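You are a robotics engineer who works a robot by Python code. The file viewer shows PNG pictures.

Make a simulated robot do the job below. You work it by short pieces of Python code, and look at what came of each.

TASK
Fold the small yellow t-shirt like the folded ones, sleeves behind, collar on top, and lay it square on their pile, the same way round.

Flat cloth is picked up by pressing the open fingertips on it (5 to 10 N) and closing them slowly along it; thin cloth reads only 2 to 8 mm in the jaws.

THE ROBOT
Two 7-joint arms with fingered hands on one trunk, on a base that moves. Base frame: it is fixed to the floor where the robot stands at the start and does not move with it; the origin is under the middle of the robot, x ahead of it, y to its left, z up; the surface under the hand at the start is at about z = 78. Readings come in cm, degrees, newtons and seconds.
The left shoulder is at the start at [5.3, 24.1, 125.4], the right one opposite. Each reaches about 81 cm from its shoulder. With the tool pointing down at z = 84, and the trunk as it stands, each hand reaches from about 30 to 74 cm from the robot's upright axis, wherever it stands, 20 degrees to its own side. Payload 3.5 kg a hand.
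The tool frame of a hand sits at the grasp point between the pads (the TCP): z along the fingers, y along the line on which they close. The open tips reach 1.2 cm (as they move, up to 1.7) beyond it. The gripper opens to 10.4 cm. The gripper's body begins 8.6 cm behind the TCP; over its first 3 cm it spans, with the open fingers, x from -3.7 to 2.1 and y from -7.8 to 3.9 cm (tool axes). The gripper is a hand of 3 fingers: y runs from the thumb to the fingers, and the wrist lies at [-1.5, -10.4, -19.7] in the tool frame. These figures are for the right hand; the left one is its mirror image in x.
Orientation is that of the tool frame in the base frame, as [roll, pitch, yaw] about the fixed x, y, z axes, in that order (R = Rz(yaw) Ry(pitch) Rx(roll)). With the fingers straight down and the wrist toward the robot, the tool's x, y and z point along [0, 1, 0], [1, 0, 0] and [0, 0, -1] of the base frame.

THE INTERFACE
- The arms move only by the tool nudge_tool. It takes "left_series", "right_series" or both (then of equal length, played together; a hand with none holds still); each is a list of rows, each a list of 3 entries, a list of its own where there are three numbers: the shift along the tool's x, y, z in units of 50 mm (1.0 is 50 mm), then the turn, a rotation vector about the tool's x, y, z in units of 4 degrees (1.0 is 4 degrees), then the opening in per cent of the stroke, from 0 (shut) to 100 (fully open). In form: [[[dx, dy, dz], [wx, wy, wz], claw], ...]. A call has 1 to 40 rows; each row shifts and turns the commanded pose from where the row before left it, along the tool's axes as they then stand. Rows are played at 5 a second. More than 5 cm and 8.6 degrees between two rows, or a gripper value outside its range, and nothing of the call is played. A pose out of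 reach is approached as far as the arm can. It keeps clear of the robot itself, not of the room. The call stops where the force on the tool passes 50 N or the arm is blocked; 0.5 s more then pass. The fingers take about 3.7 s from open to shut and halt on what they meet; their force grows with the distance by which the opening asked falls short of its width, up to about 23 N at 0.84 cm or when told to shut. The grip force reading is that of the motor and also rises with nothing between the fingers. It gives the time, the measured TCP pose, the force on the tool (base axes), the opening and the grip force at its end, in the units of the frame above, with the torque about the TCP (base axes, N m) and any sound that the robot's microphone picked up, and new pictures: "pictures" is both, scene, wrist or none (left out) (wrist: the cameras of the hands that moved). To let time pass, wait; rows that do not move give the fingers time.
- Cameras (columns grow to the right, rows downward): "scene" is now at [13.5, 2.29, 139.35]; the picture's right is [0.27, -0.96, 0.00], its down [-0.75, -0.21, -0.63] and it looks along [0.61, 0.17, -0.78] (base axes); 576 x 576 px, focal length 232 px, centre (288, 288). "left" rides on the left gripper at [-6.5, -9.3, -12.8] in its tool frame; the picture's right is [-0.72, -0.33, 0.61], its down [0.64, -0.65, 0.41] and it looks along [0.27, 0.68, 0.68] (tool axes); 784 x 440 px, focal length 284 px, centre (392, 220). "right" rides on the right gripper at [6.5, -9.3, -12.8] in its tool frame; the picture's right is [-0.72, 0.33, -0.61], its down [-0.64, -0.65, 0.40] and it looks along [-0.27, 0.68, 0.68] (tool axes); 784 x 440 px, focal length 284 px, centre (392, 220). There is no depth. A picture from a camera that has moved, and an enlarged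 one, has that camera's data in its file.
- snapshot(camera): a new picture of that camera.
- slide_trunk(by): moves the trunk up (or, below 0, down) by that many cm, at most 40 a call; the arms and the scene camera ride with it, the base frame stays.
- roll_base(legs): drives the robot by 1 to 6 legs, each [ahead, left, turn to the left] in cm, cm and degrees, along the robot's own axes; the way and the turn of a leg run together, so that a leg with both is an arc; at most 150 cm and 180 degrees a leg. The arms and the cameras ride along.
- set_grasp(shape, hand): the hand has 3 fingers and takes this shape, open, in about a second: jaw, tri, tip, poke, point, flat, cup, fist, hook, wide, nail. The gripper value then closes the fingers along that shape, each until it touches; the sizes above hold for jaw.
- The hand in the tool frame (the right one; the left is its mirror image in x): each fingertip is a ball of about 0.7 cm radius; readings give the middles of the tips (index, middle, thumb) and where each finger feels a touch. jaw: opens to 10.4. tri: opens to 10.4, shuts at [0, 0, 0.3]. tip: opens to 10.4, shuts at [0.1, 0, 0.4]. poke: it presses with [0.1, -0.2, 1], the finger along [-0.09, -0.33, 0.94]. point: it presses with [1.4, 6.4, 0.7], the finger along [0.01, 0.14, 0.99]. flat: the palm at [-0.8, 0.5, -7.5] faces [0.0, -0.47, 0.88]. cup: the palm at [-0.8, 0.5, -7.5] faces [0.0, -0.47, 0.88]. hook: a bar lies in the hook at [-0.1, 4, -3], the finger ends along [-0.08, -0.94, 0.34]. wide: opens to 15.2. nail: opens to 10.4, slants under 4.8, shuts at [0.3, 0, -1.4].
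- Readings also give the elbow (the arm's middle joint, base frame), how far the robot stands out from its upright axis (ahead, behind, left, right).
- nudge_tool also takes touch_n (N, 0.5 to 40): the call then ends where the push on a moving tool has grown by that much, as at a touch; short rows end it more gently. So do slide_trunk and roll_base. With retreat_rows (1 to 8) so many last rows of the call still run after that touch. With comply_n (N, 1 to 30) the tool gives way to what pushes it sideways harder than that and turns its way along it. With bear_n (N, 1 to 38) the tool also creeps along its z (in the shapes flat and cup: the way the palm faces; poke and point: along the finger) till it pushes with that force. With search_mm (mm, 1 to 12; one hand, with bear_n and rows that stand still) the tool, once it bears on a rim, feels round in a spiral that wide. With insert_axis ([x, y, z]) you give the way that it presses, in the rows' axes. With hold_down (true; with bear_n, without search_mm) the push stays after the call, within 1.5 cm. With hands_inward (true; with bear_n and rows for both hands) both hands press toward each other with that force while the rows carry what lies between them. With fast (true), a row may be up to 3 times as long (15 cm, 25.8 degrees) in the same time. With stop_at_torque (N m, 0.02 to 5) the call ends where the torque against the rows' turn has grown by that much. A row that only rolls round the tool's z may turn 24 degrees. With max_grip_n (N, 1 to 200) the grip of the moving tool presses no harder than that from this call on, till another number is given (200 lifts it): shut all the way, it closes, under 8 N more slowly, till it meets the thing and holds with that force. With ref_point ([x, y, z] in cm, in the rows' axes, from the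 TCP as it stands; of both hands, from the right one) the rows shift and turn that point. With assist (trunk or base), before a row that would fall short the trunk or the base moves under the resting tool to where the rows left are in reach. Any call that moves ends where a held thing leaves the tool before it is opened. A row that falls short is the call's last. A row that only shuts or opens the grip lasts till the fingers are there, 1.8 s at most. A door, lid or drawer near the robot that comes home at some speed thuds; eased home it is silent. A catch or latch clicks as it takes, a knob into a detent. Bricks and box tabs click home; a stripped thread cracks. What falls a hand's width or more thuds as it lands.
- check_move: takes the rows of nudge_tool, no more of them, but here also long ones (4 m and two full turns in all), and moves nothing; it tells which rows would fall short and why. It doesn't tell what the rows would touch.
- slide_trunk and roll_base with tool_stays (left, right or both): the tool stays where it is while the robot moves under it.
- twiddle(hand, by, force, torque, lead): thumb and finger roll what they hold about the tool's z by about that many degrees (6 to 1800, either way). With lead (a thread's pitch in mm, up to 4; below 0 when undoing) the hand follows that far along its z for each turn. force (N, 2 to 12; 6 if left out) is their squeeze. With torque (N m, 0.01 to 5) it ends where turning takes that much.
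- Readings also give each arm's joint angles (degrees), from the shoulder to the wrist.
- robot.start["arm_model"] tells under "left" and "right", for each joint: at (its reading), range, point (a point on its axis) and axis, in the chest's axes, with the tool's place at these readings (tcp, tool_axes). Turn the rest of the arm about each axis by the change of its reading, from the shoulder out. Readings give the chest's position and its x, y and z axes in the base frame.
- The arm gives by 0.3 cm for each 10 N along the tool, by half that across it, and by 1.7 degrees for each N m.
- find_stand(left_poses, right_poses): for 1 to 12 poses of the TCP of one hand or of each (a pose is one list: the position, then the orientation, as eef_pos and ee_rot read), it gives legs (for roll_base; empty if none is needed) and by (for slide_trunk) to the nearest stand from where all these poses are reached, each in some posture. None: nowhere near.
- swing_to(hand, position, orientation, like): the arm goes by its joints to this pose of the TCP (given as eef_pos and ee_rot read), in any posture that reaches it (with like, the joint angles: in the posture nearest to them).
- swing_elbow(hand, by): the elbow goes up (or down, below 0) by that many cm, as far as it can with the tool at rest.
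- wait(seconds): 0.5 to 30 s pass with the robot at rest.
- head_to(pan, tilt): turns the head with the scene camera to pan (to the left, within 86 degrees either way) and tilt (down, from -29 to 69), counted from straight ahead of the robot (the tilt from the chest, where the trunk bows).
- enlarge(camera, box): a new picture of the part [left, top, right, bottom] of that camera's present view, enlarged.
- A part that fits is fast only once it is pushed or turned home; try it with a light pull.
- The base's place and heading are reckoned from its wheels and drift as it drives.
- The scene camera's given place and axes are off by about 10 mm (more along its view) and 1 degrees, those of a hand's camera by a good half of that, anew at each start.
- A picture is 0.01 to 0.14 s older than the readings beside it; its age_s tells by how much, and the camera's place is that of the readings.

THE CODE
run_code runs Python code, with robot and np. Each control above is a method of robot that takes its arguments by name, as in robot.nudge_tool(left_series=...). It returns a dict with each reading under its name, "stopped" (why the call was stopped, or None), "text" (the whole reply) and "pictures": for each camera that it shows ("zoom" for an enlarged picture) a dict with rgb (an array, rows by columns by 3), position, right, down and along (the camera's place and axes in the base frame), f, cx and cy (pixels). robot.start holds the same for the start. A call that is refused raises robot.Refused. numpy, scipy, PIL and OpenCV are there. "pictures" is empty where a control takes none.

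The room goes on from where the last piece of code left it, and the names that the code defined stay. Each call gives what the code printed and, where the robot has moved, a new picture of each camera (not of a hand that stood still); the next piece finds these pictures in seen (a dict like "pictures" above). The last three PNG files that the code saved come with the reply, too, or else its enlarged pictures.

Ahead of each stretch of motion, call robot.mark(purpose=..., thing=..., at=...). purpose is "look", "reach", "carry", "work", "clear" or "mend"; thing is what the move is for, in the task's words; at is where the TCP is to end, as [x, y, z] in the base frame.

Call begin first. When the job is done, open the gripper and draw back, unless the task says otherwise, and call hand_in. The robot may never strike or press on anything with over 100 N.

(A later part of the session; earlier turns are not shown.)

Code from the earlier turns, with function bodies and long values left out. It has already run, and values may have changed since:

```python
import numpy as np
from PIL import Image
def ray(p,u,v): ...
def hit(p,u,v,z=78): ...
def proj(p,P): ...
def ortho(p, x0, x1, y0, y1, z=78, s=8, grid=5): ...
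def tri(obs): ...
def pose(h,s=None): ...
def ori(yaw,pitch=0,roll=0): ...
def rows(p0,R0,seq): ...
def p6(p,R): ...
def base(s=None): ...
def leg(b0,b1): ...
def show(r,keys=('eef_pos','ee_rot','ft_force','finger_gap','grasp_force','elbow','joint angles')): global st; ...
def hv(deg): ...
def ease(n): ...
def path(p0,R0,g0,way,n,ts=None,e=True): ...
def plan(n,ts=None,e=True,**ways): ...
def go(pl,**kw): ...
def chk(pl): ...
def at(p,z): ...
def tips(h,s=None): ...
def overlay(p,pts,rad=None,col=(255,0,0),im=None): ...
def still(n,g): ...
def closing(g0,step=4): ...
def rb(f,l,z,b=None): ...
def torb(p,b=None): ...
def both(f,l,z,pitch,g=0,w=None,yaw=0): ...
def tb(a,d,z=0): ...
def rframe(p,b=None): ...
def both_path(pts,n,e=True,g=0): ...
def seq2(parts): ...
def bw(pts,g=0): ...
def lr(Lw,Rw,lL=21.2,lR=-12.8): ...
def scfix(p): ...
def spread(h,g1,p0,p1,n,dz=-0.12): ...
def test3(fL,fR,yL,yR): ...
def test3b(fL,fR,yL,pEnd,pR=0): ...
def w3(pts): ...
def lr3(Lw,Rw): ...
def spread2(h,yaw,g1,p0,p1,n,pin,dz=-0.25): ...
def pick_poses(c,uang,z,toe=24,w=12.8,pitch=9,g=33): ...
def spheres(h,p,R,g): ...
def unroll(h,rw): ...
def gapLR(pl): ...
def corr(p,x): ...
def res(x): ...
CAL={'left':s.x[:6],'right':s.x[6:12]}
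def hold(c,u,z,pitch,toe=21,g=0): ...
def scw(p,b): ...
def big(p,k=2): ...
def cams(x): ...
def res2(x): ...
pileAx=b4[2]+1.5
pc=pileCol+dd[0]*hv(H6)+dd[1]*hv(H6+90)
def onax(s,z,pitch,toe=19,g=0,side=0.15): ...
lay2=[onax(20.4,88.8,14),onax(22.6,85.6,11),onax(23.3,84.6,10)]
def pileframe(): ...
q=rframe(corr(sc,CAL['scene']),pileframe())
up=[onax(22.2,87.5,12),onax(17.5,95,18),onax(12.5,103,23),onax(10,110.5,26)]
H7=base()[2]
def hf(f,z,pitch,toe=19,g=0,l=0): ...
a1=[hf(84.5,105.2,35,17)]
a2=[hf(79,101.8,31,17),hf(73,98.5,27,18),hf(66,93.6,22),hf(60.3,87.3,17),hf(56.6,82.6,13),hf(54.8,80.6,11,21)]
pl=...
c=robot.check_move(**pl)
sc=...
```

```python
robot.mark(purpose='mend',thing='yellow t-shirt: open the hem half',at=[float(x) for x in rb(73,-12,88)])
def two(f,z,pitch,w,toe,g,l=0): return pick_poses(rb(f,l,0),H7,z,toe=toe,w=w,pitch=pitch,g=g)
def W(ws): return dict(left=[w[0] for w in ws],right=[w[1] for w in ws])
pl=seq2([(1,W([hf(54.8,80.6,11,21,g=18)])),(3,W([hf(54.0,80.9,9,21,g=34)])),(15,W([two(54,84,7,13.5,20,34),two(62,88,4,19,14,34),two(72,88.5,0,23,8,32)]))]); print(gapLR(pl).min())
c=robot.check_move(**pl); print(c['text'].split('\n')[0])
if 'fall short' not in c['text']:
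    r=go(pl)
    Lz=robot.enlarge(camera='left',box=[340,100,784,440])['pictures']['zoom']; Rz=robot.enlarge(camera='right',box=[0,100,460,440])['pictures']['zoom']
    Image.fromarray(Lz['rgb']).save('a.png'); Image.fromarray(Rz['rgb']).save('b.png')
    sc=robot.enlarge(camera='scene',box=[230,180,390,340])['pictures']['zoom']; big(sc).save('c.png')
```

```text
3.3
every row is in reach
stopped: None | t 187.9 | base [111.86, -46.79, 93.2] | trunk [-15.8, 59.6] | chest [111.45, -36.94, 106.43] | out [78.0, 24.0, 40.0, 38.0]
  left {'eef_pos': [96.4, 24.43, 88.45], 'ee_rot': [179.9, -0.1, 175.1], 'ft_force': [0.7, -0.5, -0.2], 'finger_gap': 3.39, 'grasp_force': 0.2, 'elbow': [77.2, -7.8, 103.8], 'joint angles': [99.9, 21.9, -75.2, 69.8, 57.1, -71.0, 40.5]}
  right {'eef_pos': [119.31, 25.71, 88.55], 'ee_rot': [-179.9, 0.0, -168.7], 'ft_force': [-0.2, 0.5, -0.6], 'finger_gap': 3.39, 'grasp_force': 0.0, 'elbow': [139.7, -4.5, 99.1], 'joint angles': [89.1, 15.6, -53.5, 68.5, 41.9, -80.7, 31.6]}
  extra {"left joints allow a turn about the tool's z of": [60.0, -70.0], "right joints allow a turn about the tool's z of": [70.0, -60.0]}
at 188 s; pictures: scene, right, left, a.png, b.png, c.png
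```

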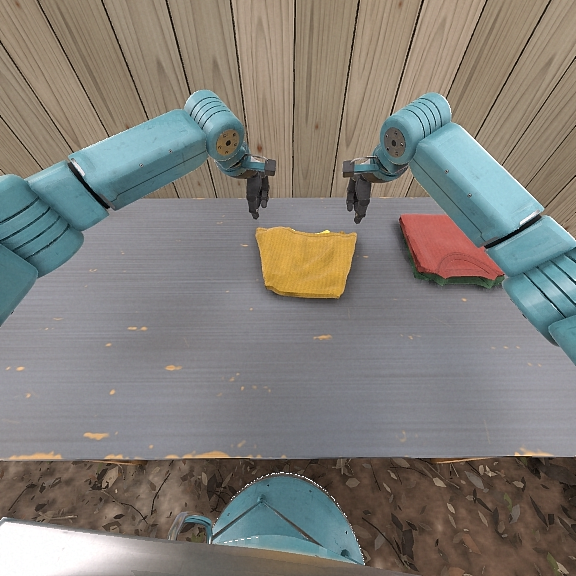

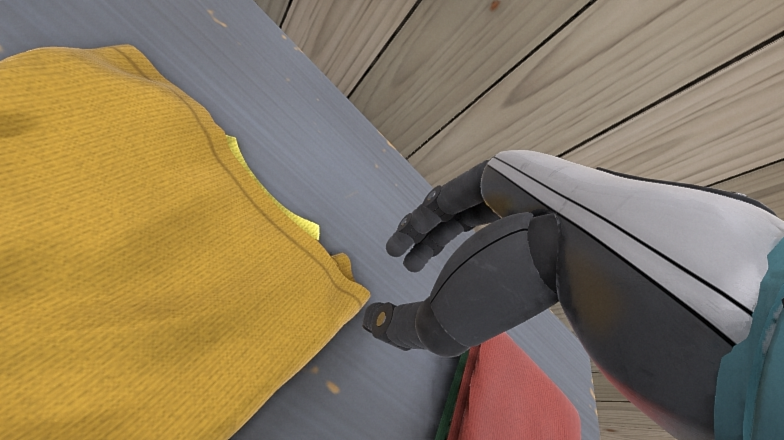

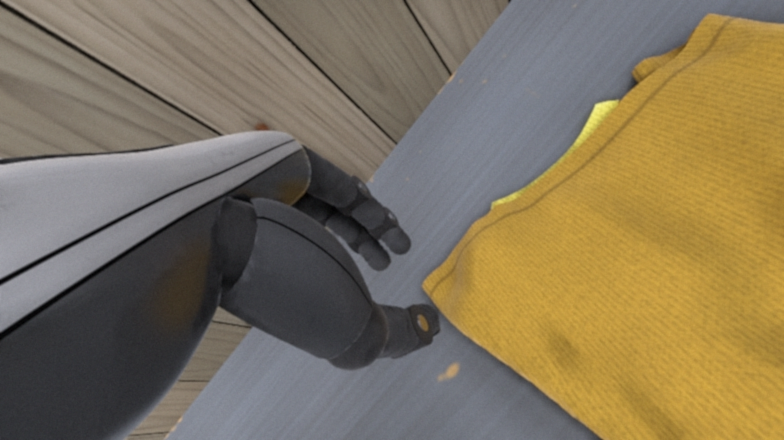

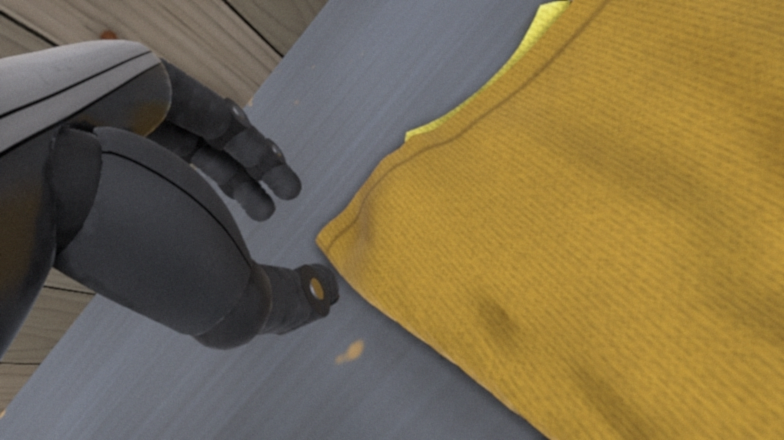

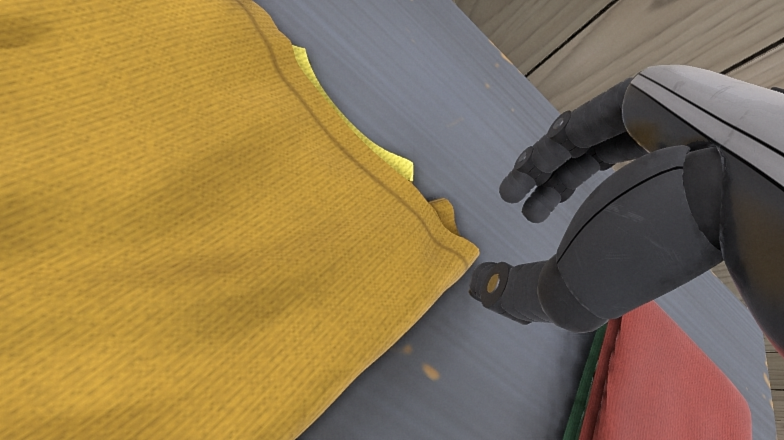

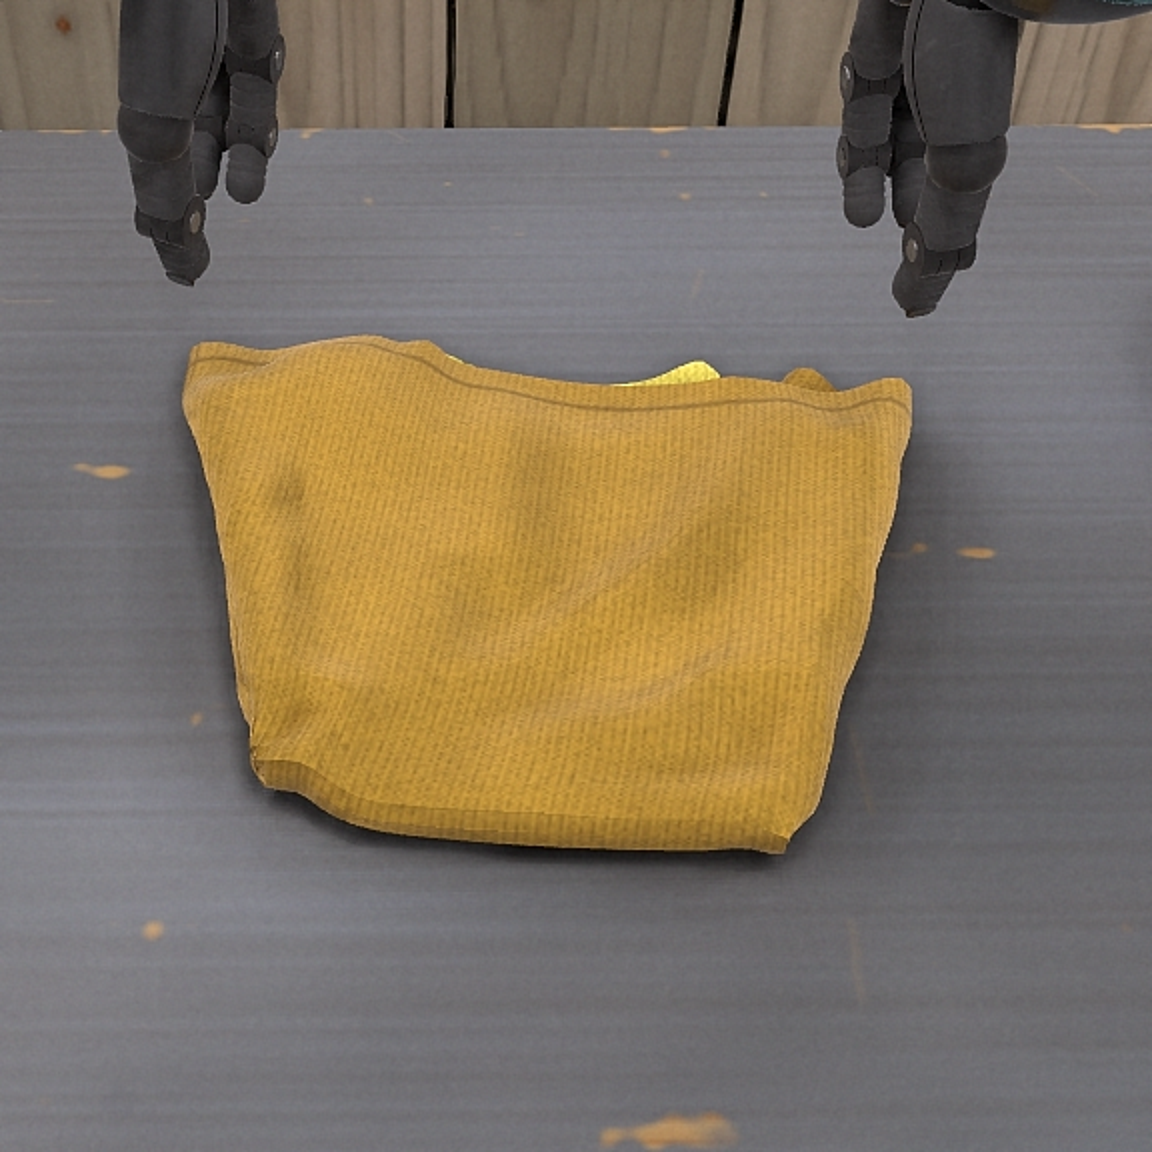

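```python
pL=rframe(corr(robot.snapshot(camera='left')['pictures']['left'],CAL['left'])); pR=rframe(corr(robot.snapshot(camera='right')['pictures']['right'],CAL['right'])); qS=rframe(corr(sc,CAL['scene']))
for nm,o in dict(hemL=[(pL,423,287),(pR,133,45),(qS,197/2,345/2)],hemR=[(pL,710,13),(pR,370,293),(qS,906/2,381/2)],colR=[(pL,596,103),(pR,319,226),(qS,702/2,363/2)],colL=[(pL,493,203),(pR,227,135)],flapR=[(pL,634,72),(pR,346,254),(qS,803/2,369/2)]).items():
    P,e=tri(o); print(nm,P.round(1),np.round(e,2))
a=ortho(pL,62,82,-2,18,z=79.2,s=26,grid=2); b=ortho(pR,62,82,-18,2,z=79.2,s=26,grid=2)
im=Image.new('RGB',(a.width+b.width,a.height)); im.paste(a,(0,0)); im.paste(b,(a.width,0)); im.save('a.png')
for pit in (0,-4,-8):
    ws=[two(76.5,79.3,pit,24.4,0,28),two(54,98,0,24.4,0,28),two(44,90,5,24.4,0,28),two(40,85,5,24.4,0,28)]
    print(pit,[l for l in robot.check_move(left_series=rows(*pose('left'),[w[0] for w in ws]),right_series=rows(*pose('right'),[w[1] for w in ws]))['text'].split('\n') if 'fingertips' not in l])
```

```text
hemL [76.8 13.7 79.4] [0.11 0.12 0.02]
hemR [ 75.5 -13.8  80.2] [0.11 0.16 0.11]
colR [77.3 -6.3 79.3] [0.18 0.08 0.11]
colL [77.2  4.4 79.8] [0.21 0.21]
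flapR [ 77.5 -10.1  78.8] [0.14 0.16 0.27]
0 ['left hand would fall short: row 3, 4 (row 3: joint 4 at its end (1 is at the shoulder); short by 0.9 cm and 0.0 degrees; the last pose is in reach with the trunk moved by 10.0 cm; with assist the robot looks for a place from which the rows are in reach)', 'right hand would fall short: row 3, 4 (row 3: joint 4 at its end (1 is at the shoulder); short by 0.6 cm and 0.0 degrees; the last pose is in reach with the trunk moved by 10.0 cm; with assist the robot looks for a place from which the rows are in reach)']
-4 ['left hand would fall short: row 3, 4 (row 3: joint 4 at its end (1 is at the shoulder); short by 0.9 cm and 0.0 degrees; the last pose is in reach with the trunk moved by 10.0 cm; with assist the robot looks for a place from which the rows are in reach)', 'right hand would fall short: row 3, 4 (row 3: joint 4 at its end (1 is at the shoulder); short by 0.6 cm and 0.0 degrees; the last pose is in reach with the trunk moved by 10.0 cm; with assist the robot looks for a place from which the rows are in reach)']
-8 ['left hand would fall short: row 3, 4 (row 3: joint 4 at its end (1 is at the shoulder); short by 0.9 cm and 0.0 degrees; the last pose is in reach with the trunk moved by 10.0 cm; with assist the robot looks for a place from which the rows are in reach)', 'right hand would fall short: row 3, 4 (row 3: joint 4 at its end (1 is at the shoulder); short by 0.6 cm and 0.0 degrees; the last pose is in reach with the trunk moved by 10.0 cm; with assist the robot looks for a place from which the rows are in reach)']
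at 188 s; pictures: scene, a.png
```

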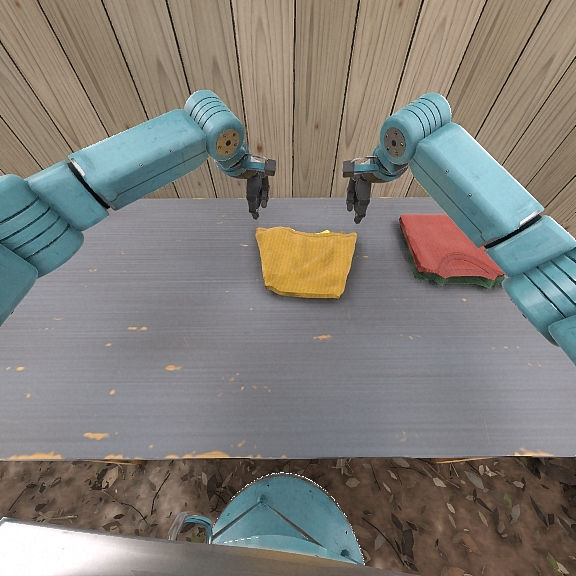

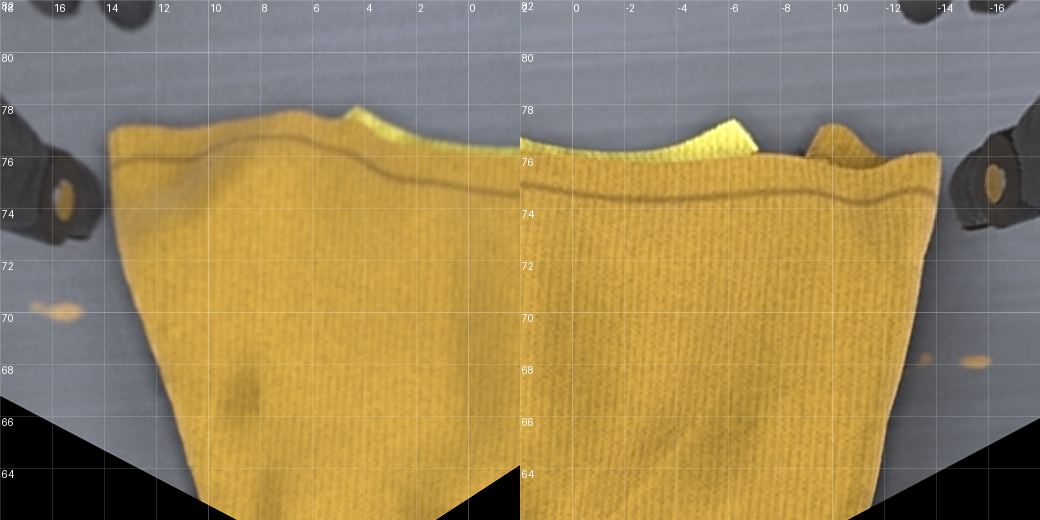

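```python
gLp=(rb(76.15,12.0,79.55),ori(H7+3,-6),24); gRp=(rb(74.95,-12.65,80.05),ori(H7-14,-10),24)
pl=plan(10,ts=[0,.6,1],left=[(rb(76.0,12.0,83),ori(H7+1,-5),25),gLp],right=[(rb(74.8,-12.6,83.3),ori(H7-10,-8),25),gRp])
c=robot.check_move(**pl); print(c['text'].split('\n')[0])
if 'fall short' not in c['text']:
    r=go(pl); print([torb(t).round(1) for t in tips('left')],[torb(t).round(1) for t in tips('right')])
    Image.fromarray(robot.enlarge(camera='left',box=[300,170,580,380])['pictures']['zoom']['rgb']).save('a.png')
    Image.fromarray(robot.enlarge(camera='right',box=[230,170,510,380])['pictures']['zoom']['rgb']).save('b.png')
```

```text
every row is in reach
stopped: None | t 190.4 | base [111.86, -46.79, 93.2] | trunk [-15.8, 59.6] | chest [111.46, -36.94, 106.43] | out [82.0, 24.0, 31.0, 30.0]
  left {'eef_pos': [95.66, 28.59, 79.53], 'ee_rot': [-173.8, 0.2, -173.5], 'ft_force': [1.0, -0.1, 0.5], 'finger_gap': 2.69, 'grasp_force': 0.0, 'elbow': [86.2, -6.3, 101.5], 'joint angles': [95.7, 4.4, -75.0, 32.6, 56.0, -63.0, 34.7]}
  right {'eef_pos': [120.3, 28.78, 80.09], 'ee_rot': [-170.3, 0.2, 169.3], 'ft_force': [-0.4, 0.6, 0.1], 'finger_gap': 2.59, 'grasp_force': 0.0, 'elbow': [131.1, -4.2, 100.8], 'joint angles': [92.6, -0.7, -54.5, 29.1, 35.4, -73.3, 39.6]}
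  extra {"left joints allow a turn about the tool's z of": [30.0, -20.0], "right joints allow a turn about the tool's z of": [10.0, -40.0]}
[array([78.1, 11.5, 78.9]), array([78.1, 13.2, 79. ]), array([74.1, 11.9, 79.4])] [array([ 77. , -12.5,  79.3]), array([ 76.6, -14.2,  79.4]), array([ 72.9, -12.2,  80.2])]
at 190 s; pictures: scene, right, left, a.png, b.png
```

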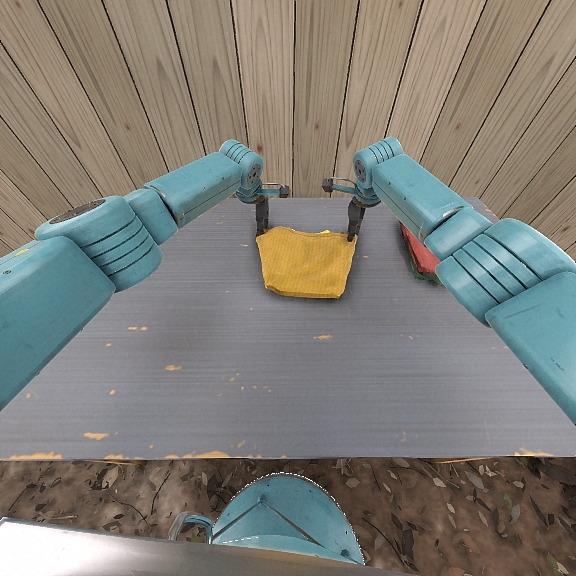

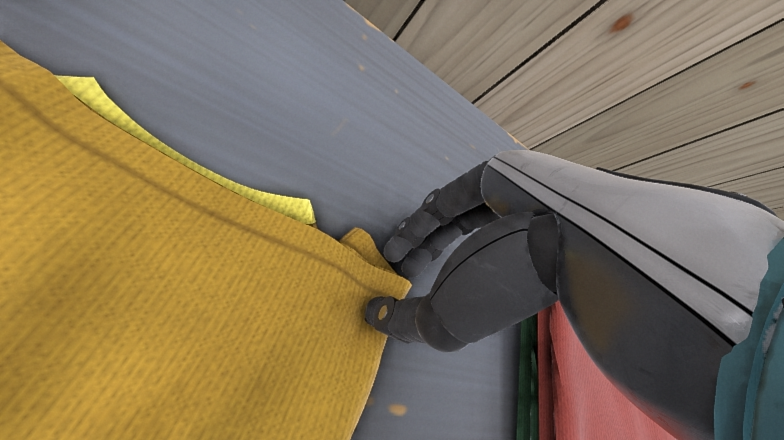

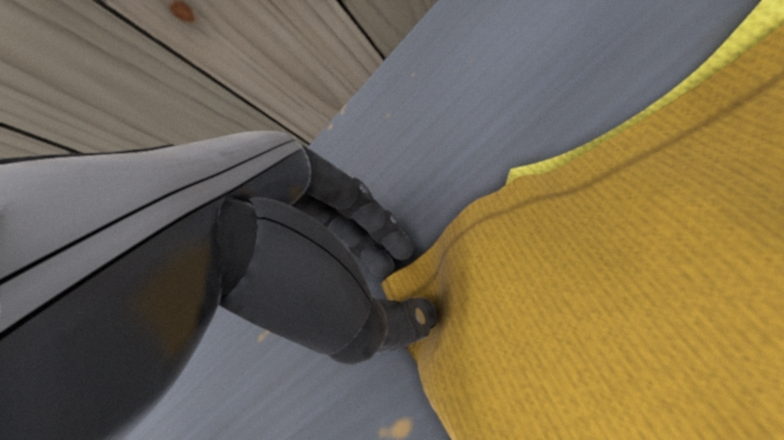

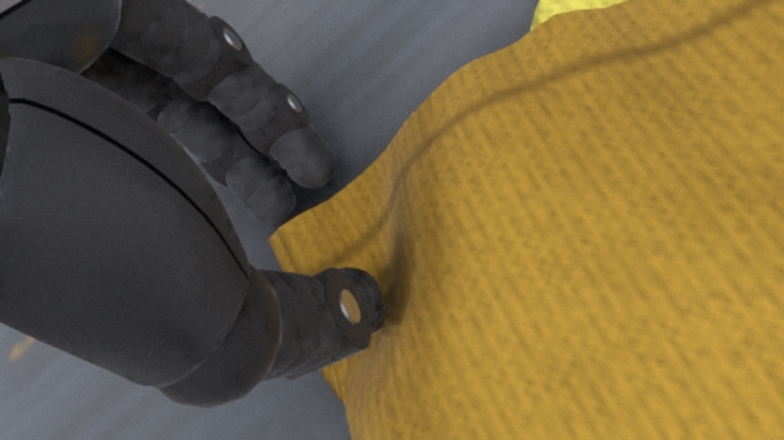

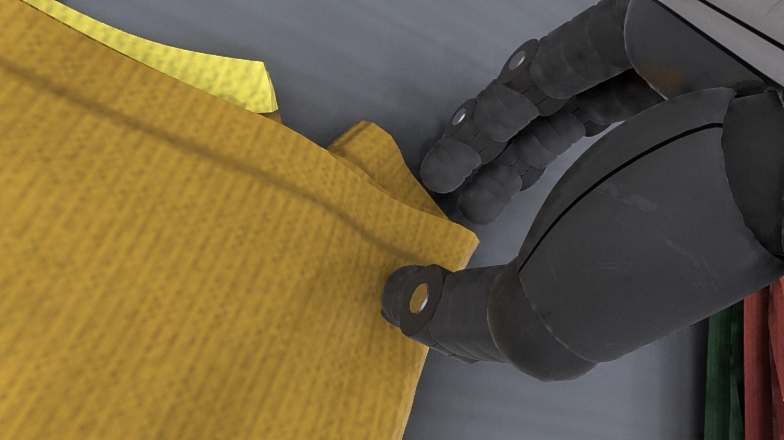

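```python
cR=[[[0,0,0.07],[0,0,0],24.]]+closing(24); cL=[[[0,0,0.0],[0,0,0],24.]]+closing(24)
r=go(dict(left_series=cL,right_series=cR),max_grip_n=12); print(r['left_fingertips'],r['right_fingertips'])
pl=plan(10,left=[(rb(75.0,12.0,82.5),ori(H7+2,-4),0),(rb(71,12.0,88),ori(H7,0),0)],right=[(rb(73.9,-12.6,82.7),ori(H7-11,-7),0),(rb(70,-12.6,88),ori(H7-6,0),0)])
if min(r['left_finger_gap'],r['right_finger_gap'])>0.05:
    r=go(pl)
sc=robot.enlarge(camera='scene',box=[220,160,400,340])['pictures']['zoom']; Image.fromarray(sc['rgb']).save('a.png')
```

```text
stopped: None | t 193.7 | base [111.86, -46.79, 93.2] | trunk [-15.8, 59.6] | chest [111.46, -36.94, 106.43] | out [81.0, 24.0, 31.0, 30.0]
  left {'eef_pos': [95.66, 28.59, 79.54], 'ee_rot': [-173.8, 0.2, -173.6], 'ft_force': [0.5, 0.0, 0.5], 'finger_gap': 0.0, 'grasp_force': 11.9, 'elbow': [86.2, -6.3, 101.5], 'joint angles': [95.7, 4.5, -75.0, 32.7, 56.0, -63.0, 34.7]}
  right {'eef_pos': [120.3, 28.78, 79.7], 'ee_rot': [-170.3, 0.2, 169.3], 'ft_force': [-0.5, 0.7, -0.3], 'finger_gap': 0.98, 'grasp_force': 12.1, 'elbow': [131.0, -4.21, 100.6], 'joint angles': [92.4, -0.9, -54.6, 28.7, 35.3, -72.8, 39.5]}
  extra {'left_mean force': [0.75, -0.05, 0.3], 'right_mean force': [-0.4, 0.82, -0.21], "left joints allow a turn about the tool's z of": [30.0, -20.0], "right joints allow a turn about the tool's z of": [10.0, -40.0]}
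[[-0.49, 0.18, 0.43], [1.07, -0.03, 0.34], [0.05, -0.54, 0.32]] [[0.65, 0.81, 0.15], [-1.11, 0.79, 0.19], [-0.01, -0.38, -0.05]]
at 194 s; pictures: scene, right, left, a.png
```

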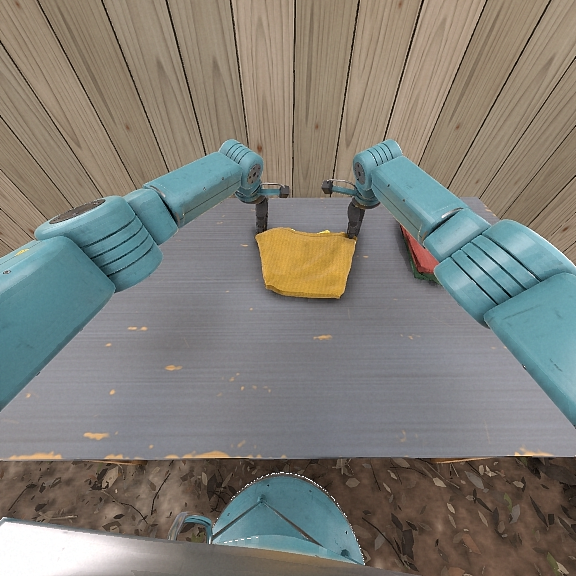

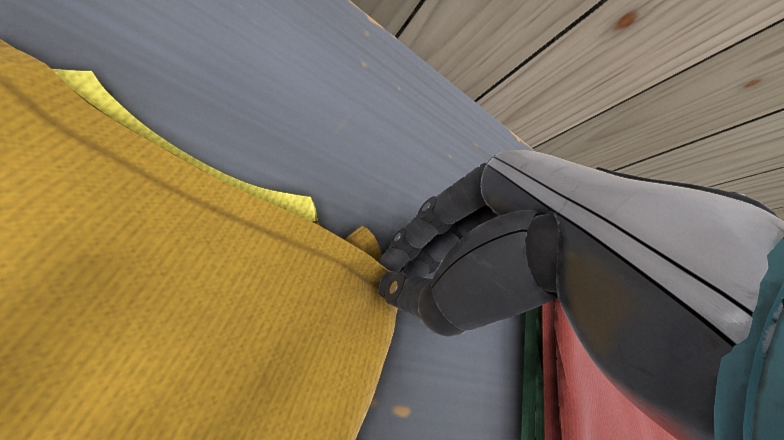

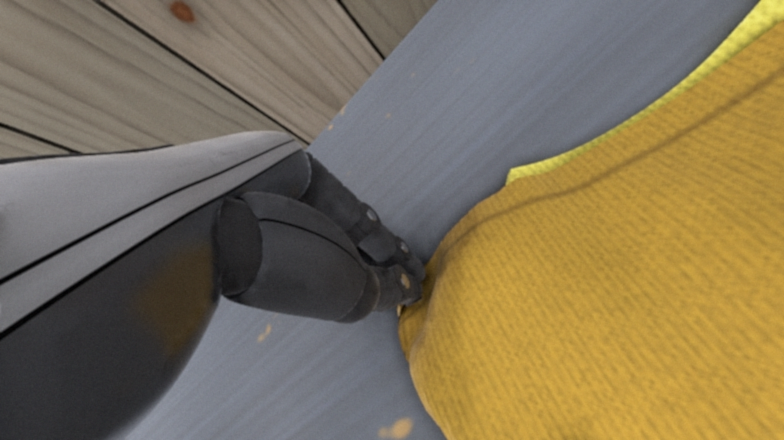

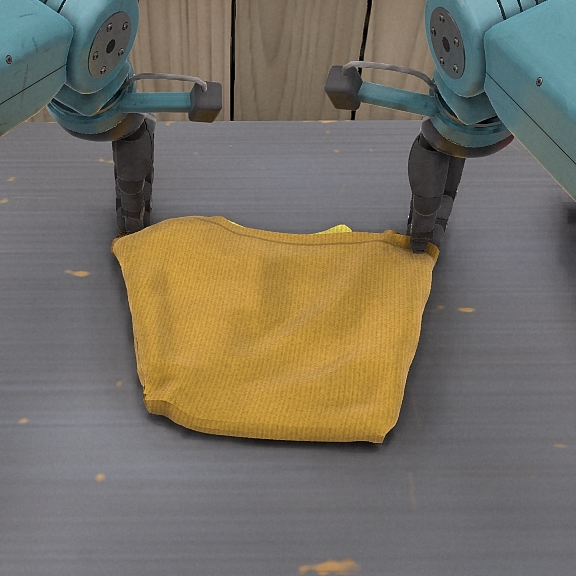

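```python
pl=plan(5,left=[(rb(76.3,11.8,80.6),ori(H7+3,-5),6),(rb(75.8,11.4,82.2),ori(H7+3,-3),28)])
r=go(pl)
z_=robot.enlarge(camera='left',box=[320,170,600,400])['pictures']['zoom']; Image.fromarray(z_['rgb']).save('a.png')
ortho(rframe(corr(z_,CAL['left'])),66,82,2,18,z=79.3,s=36,grid=2).save('b.png')
s_=robot.enlarge(camera='scene',box=[245,205,305,265])['pictures']['zoom']; Image.fromarray(s_['rgb']).save('c.png')
```

```text
stopped: None | t 195.2 | base [111.86, -46.78, 93.2] | trunk [-15.8, 59.6] | chest [111.45, -36.95, 106.45] | out [82.0, 24.0, 34.0, 30.0]
  left {'eef_pos': [96.21, 28.22, 82.26], 'ee_rot': [-177.1, -0.3, -174.0], 'ft_force': [0.9, 0.1, -0.1], 'finger_gap': 2.73, 'grasp_force': 0.0, 'elbow': [83.4, -6.4, 102.5], 'joint angles': [98.0, 9.8, -79.5, 45.6, 55.7, -65.1, 42.7]}
  right {'eef_pos': [120.29, 28.78, 79.7], 'ee_rot': [-170.3, 0.2, 169.3], 'ft_force': [-0.2, 0.9, -0.5], 'finger_gap': 0.98, 'grasp_force': 12.3, 'elbow': [131.0, -4.2, 100.7], 'joint angles': [92.4, -1.0, -54.6, 28.5, 35.3, -72.7, 39.5]}
  extra {"left joints allow a turn about the tool's z of": [40.0, -30.0]}
at 195 s; pictures: scene, left, a.png, b.png, c.png
```

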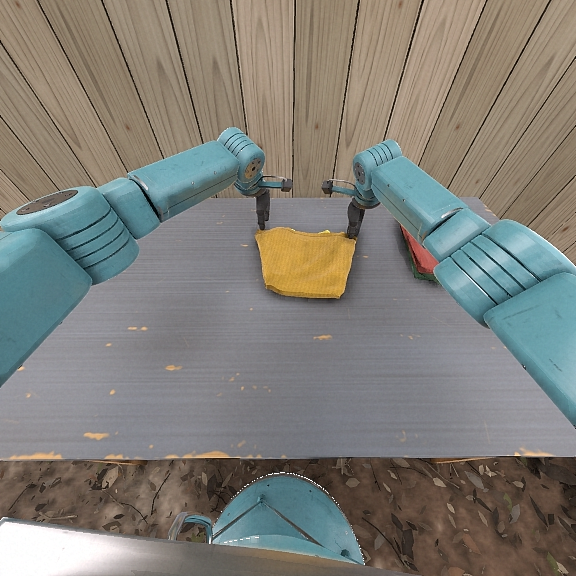

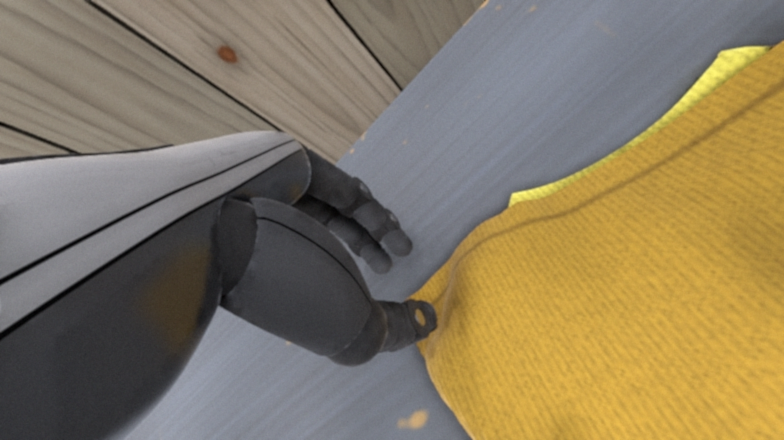

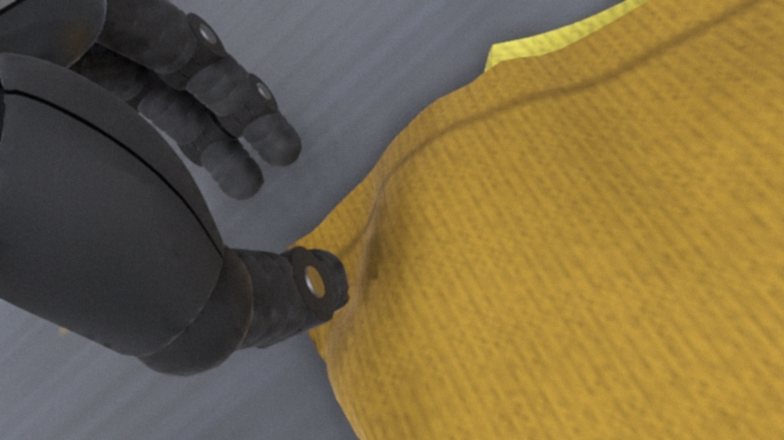

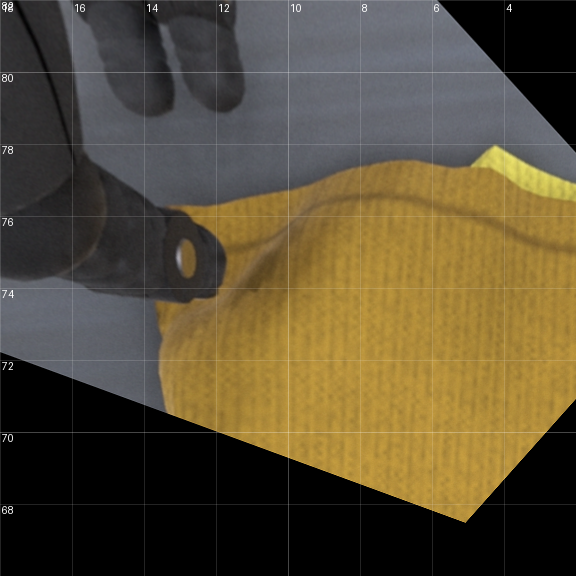

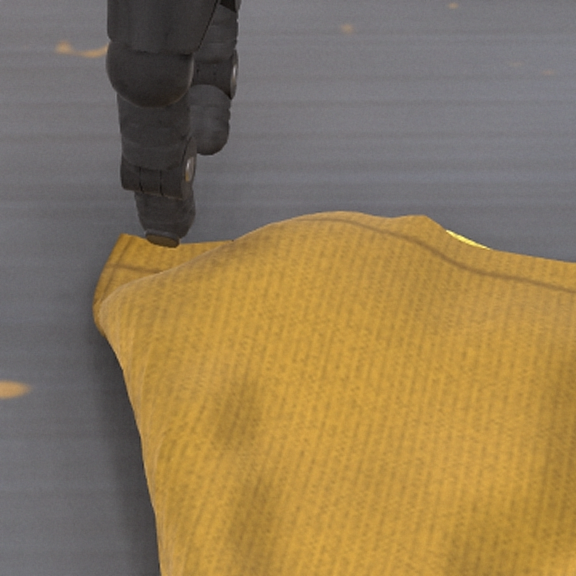

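```python
qa=rframe(corr(z_,CAL['left'])); qb=rframe(corr(s_,CAL['scene']))
eL=np.array([(300,240),(330,210),(362,182),(385,145),(410,120),(437,97),(465,85),(486,70),(520,60),(560,50)],float)
stitchL=np.array([(350,252),(368,220),(378,190),(395,165),(420,143),(460,122),(510,102),(560,90),(620,72)],float)
def meet(uv,curve):
    best=None
    t=np.linspace(0,len(curve)-1,200); cu=np.interp(t,range(len(curve)),curve[:,0]); cv=np.interp(t,range(len(curve)),curve[:,1])
    for u,v in zip(cu,cv):
        P,e=tri([(qb,*uv),(qa,u,v)])
        if best is None or e[0]<best[1]: best=(P,e[0])
    return best[0].round(1),round(best[1],2)
for uv in [(140,238),(200,243),(270,225),(320,212),(370,215),(420,216)]: print('edge',uv,meet(uv,eL))
for uv in [(130,267),(340,217),(400,234),(460,266)]: print('stitch',uv,meet(uv,stitchL))
```

```text
edge (140, 238) (array([76.5, 13. , 78.9]), 0.08)
edge (200, 243) (array([77. , 11.4, 78.5]), 0.0)
edge (270, 225) (array([77.1,  9.2, 79.2]), 0.0)
edge (320, 212) (array([77.3,  7.7, 79.6]), 0.0)
edge (370, 215) (array([77.5,  6.3, 79.4]), 0.0)
edge (420, 216) (array([77. ,  4.7, 79.8]), 0.0)
stitch (130, 267) (array([75.7, 12.6, 78.2]), 0.78)
stitch (340, 217) (array([76. ,  7. , 80.4]), 0.01)
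stitch (400, 234) (array([75.8,  5.2, 80. ]), 0.01)
stitch (460, 266) (array([75.5,  3.4, 79.3]), 0.01)
at 195 s; pictures: none, as the robot has not moved
```

```python
pl=plan(7,ts=[0,.5,1],left=[(rb(75.6,8.6,82.3),ori(H7+3,-6),34),(rb(75.65,8.3,80.0),ori(H7+3,-6),34)])
c=robot.check_move(**pl); print(c['text'].split('\n')[0])
if 'fall short' not in c['text']:
    r=go(pl)
    Image.fromarray(robot.enlarge(camera='left',box=[300,170,580,380])['pictures']['zoom']['rgb']).save('a.png')
    r=go(dict(left_series=closing(34)),max_grip_n=12); print(r['left_fingertips'])
    Image.fromarray(robot.enlarge(camera='left',box=[300,170,580,380])['pictures']['zoom']['rgb']).save('b.png')
```

```text
every row is in reach
stopped: None | t 197.0 | base [111.86, -46.78, 93.2] | trunk [-15.8, 59.6] | chest [111.46, -36.95, 106.45] | out [82.0, 24.0, 30.0, 30.0]
  left {'eef_pos': [99.32, 28.29, 80.05], 'ee_rot': [-174.2, -0.1, -174.0], 'ft_force': [0.4, 0.1, 1.1], 'finger_gap': 3.5, 'grasp_force': 0.1, 'elbow': [88.6, -6.3, 102.1], 'joint angles': [97.1, 0.0, -78.0, 30.7, 56.9, -63.1, 37.7]}
  right {'eef_pos': [120.3, 28.77, 79.71], 'ee_rot': [-170.3, 0.2, 169.3], 'ft_force': [-0.2, 1.0, -0.1], 'finger_gap': 0.98, 'grasp_force': 12.2, 'elbow': [131.0, -4.2, 100.7], 'joint angles': [92.4, -1.0, -54.6, 28.5, 35.3, -72.7, 39.5]}
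  extra {"left joints allow a turn about the tool's z of": [20.0, -10.0]}
stopped: None | t 199.6 | base [111.86, -46.79, 93.2] | trunk [-15.8, 59.6] | chest [111.46, -36.95, 106.45] | out [81.0, 24.0, 30.0, 30.0]
  left {'eef_pos': [99.37, 28.36, 79.98], 'ee_rot': [-174.2, 0.0, -174.0], 'ft_force': [0.6, 0.1, 0.1], 'finger_gap': 0.88, 'grasp_force': 12.1, 'elbow': [88.8, -6.3, 102.1], 'joint angles': [97.0, -0.4, -78.0, 30.0, 57.0, -62.8, 37.4]}
  right {'eef_pos': [120.3, 28.78, 79.7], 'ee_rot': [-170.3, 0.2, 169.3], 'ft_force': [-0.2, 1.2, 0.2], 'finger_gap': 0.98, 'grasp_force': 12.3, 'elbow': [131.0, -4.2, 100.7], 'joint angles': [92.4, -0.9, -54.6, 28.5, 35.3, -72.7, 39.5]}
  extra {'left_mean force': [0.67, -0.15, 0.44], 'right_mean force': [-0.17, 1.08, -0.16], "left joints allow a turn about the tool's z of": [20.0, -10.0]}
[[-0.61, 0.99, 0.28], [1.1, 0.79, 0.17], [-0.08, -0.5, 0.03]]
at 200 s; pictures: scene, left, a.png, b.png
```

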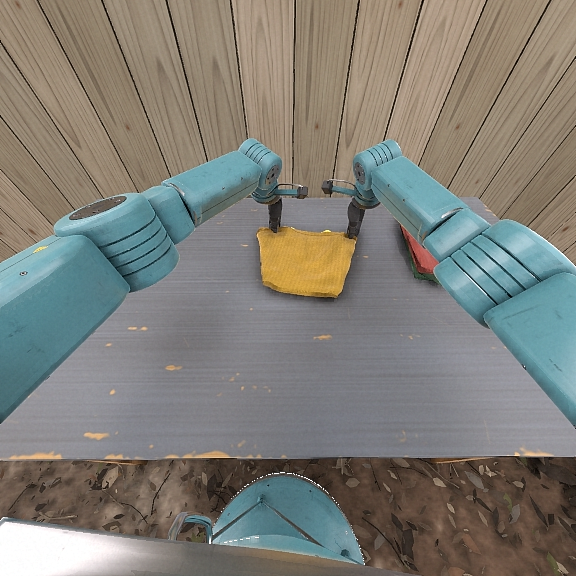

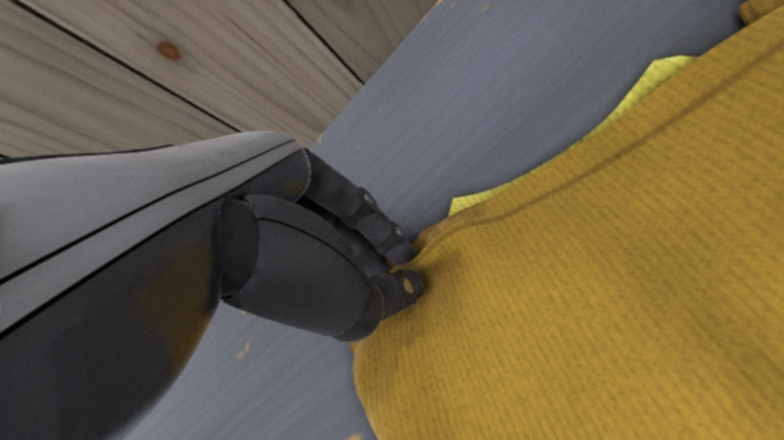

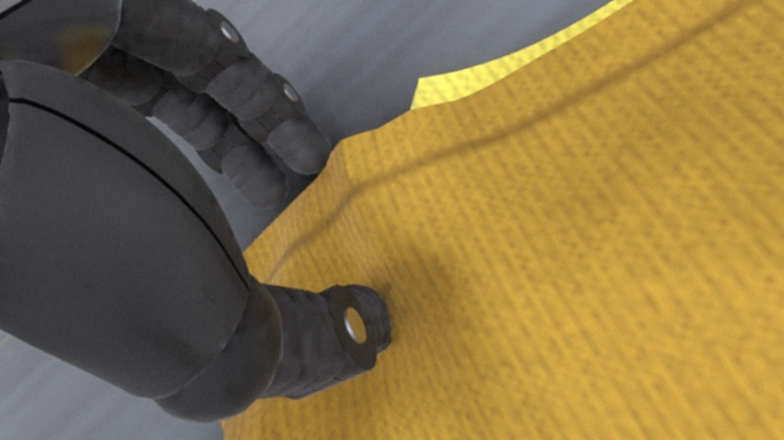

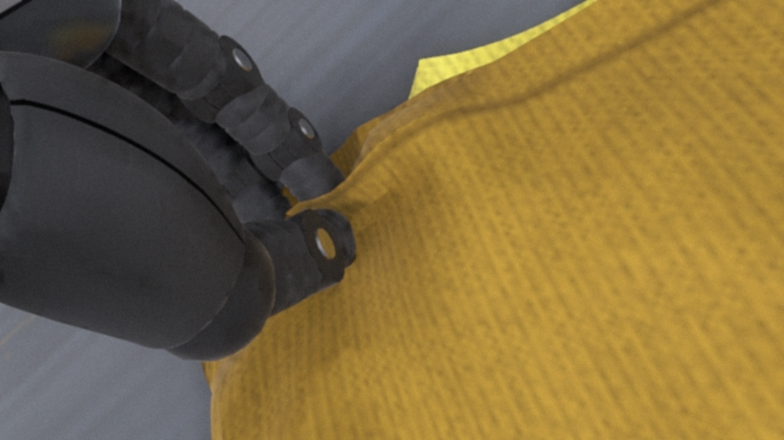

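```python
pl=plan(12,left=[(rb(74.8,8.3,82.8),ori(H7+2,-4),0),(rb(69.5,8.3,90),ori(H7,0),0)],right=[(rb(74.1,-12.6,82.6),ori(H7-11,-7),0),(rb(68.8,-12.6,90),ori(H7-6,0),0)])
r=go(pl)
sc=robot.enlarge(camera='scene',box=[220,150,400,330])['pictures']['zoom']; Image.fromarray(sc['rgb']).save('a.png')
```

```text
stopped: None | t 205.8 | base [111.86, -46.78, 93.2] | trunk [-15.8, 59.6] | chest [111.45, -36.92, 106.41] | out [74.0, 24.0, 38.0, 39.0]
  left {'eef_pos': [99.65, 22.13, 90.0], 'ee_rot': [-179.5, -0.1, -176.6], 'ft_force': [0.9, -0.5, 0.2], 'finger_gap': 0.84, 'grasp_force': 11.7, 'elbow': [78.7, -7.2, 105.2], 'joint angles': [103.1, 18.8, -78.1, 75.0, 54.6, -79.2, 56.0]}
  right {'eef_pos': [120.55, 22.61, 90.0], 'ee_rot': [-179.9, -0.3, 177.0], 'ft_force': [-0.2, 1.2, -0.6], 'finger_gap': 0.98, 'grasp_force': 12.1, 'elbow': [141.0, -4.8, 98.8], 'joint angles': [88.5, 18.1, -54.4, 80.3, 36.4, -92.9, 50.1]}
  extra {"left joints allow a turn about the tool's z of": [80.0, -60.0], "right joints allow a turn about the tool's z of": [70.0, -90.0]}
at 206 s; pictures: scene, right, left, a.png
```

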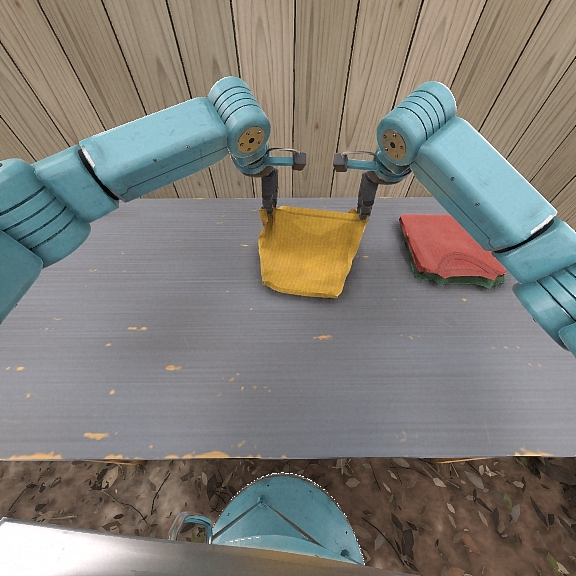

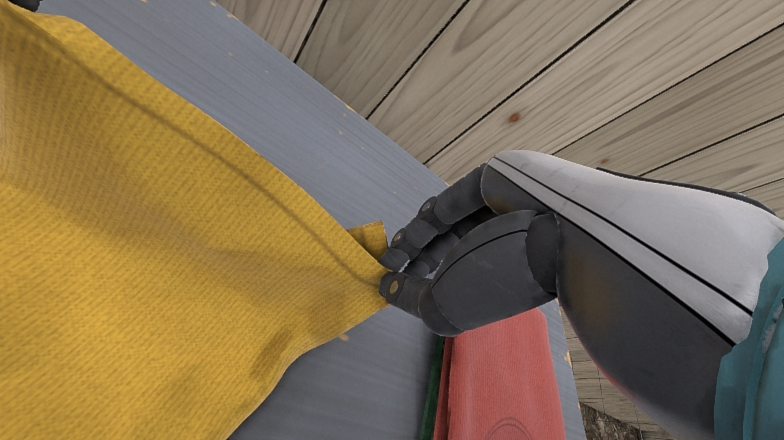

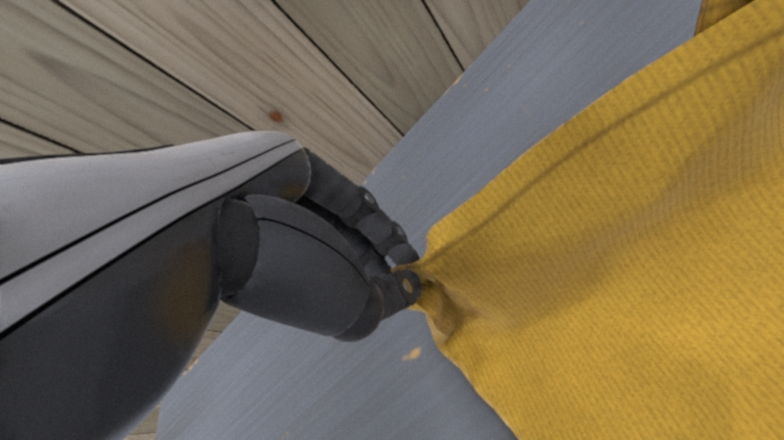

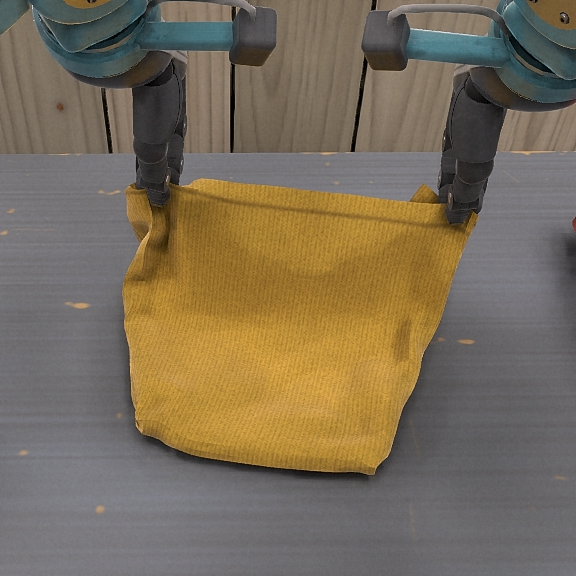

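```python
def hem2(pts): return dict(left=[(rb(f+.4,8.3,z),ori(H7,p),g) for f,z,p,g in pts],right=[(rb(f-.3,-12.6,z),ori(H7-6,p),g) for f,z,p,g in pts])
r=go(plan(10,**hem2([(62,95,2,0),(54,96.5,5,0)])))
r=robot.slide_trunk(by=15,tool_stays='both'); show(r)
pl=plan(18,**hem2([(44,92.5,8,0),(37,86.5,10,0),(33.2,81.2,10,0)]))
c=robot.check_move(**pl); print(c['text'].split('\n')[0])
if 'fall short' not in c['text']:
    r=go(pl)
sc=robot.enlarge(camera='scene',box=[190,215,420,445])['pictures']['zoom']; big(sc).save('a.png')
```

```text
stopped: None | t 208.9 | base [111.86, -46.79, 93.2] | trunk [-15.8, 59.6] | chest [111.46, -36.93, 106.4] | out [59.0, 24.0, 44.0, 45.0]
  left {'eef_pos': [100.53, 7.06, 96.43], 'ee_rot': [174.8, 0.3, -176.6], 'ft_force': [0.8, 0.6, 0.1], 'finger_gap': 0.84, 'grasp_force': 12.0, 'elbow': [73.0, -9.7, 108.0], 'joint angles': [108.5, 30.6, -74.5, 118.5, 57.6, -99.8, 80.8]}
  right {'eef_pos': [121.51, 7.51, 96.56], 'ee_rot': [175.0, 0.0, 177.2], 'ft_force': [-0.4, 1.0, -0.2], 'finger_gap': 0.98, 'grasp_force': 11.8, 'elbow': [148.2, -6.3, 104.6], 'joint angles': [100.1, 33.0, -64.1, 122.0, 53.6, -109.6, 78.7]}
  extra {"left joints allow a turn about the tool's z of": [220.0, -130.0], "right joints allow a turn about the tool's z of": [130.0, -230.0]}
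stopped: None | t 211.9 | base [111.86, -46.78, 93.2] | trunk [-30.8, 44.6] | chest [111.73, -42.2, 121.41] | out [59.0, 24.0, 42.0, 45.0]
  left {'eef_pos': [100.58, 7.08, 96.33], 'ee_rot': [174.9, 0.3, -176.6], 'ft_force': [0.4, 0.1, 0.1], 'finger_gap': 0.84, 'grasp_force': 12.3, 'elbow': [73.6, -15.1, 116.3], 'joint angles': [86.7, 30.1, -89.4, 108.1, 38.5, -80.9, 82.6]}
  right {'eef_pos': [121.46, 7.58, 96.43], 'ee_rot': [175.1, 0.0, 177.2], 'ft_force': [0.2, 0.8, -0.4], 'finger_gap': 0.98, 'grasp_force': 11.9, 'elbow': [149.0, -13.0, 113.3], 'joint angles': [78.6, 34.4, -79.6, 111.7, 34.6, -88.1, 79.8]}
every row is in reach
stopped: None | t 216.1 | base [111.86, -46.78, 93.2] | trunk [-30.8, 44.6] | chest [111.73, -42.21, 121.37] | out [38.0, 24.0, 43.0, 46.0]
  left {'eef_pos': [101.62, -13.71, 81.21], 'ee_rot': [170.0, 0.0, -176.7], 'ft_force': [0.2, -0.3, 0.0], 'finger_gap': 0.84, 'grasp_force': 12.0, 'elbow': [74.5, -20.0, 104.3], 'joint angles': [62.2, 28.2, -114.5, 130.7, -3.6, -101.8, 111.0]}
  right {'eef_pos': [122.72, -13.29, 81.24], 'ee_rot': [170.0, 0.2, 177.4], 'ft_force': [0.2, 0.9, -0.7], 'finger_gap': 0.98, 'grasp_force': 12.1, 'elbow': [150.4, -20.1, 102.6], 'joint angles': [53.1, 36.4, -107.2, 134.0, -10.0, -103.1, 106.2]}
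  extra {"left joints allow a turn about the tool's z of": [100.0, -10.0], "right joints allow a turn about the tool's z of": [20.0, -100.0]}
at 216 s; pictures: scene, right, left, a.png
```

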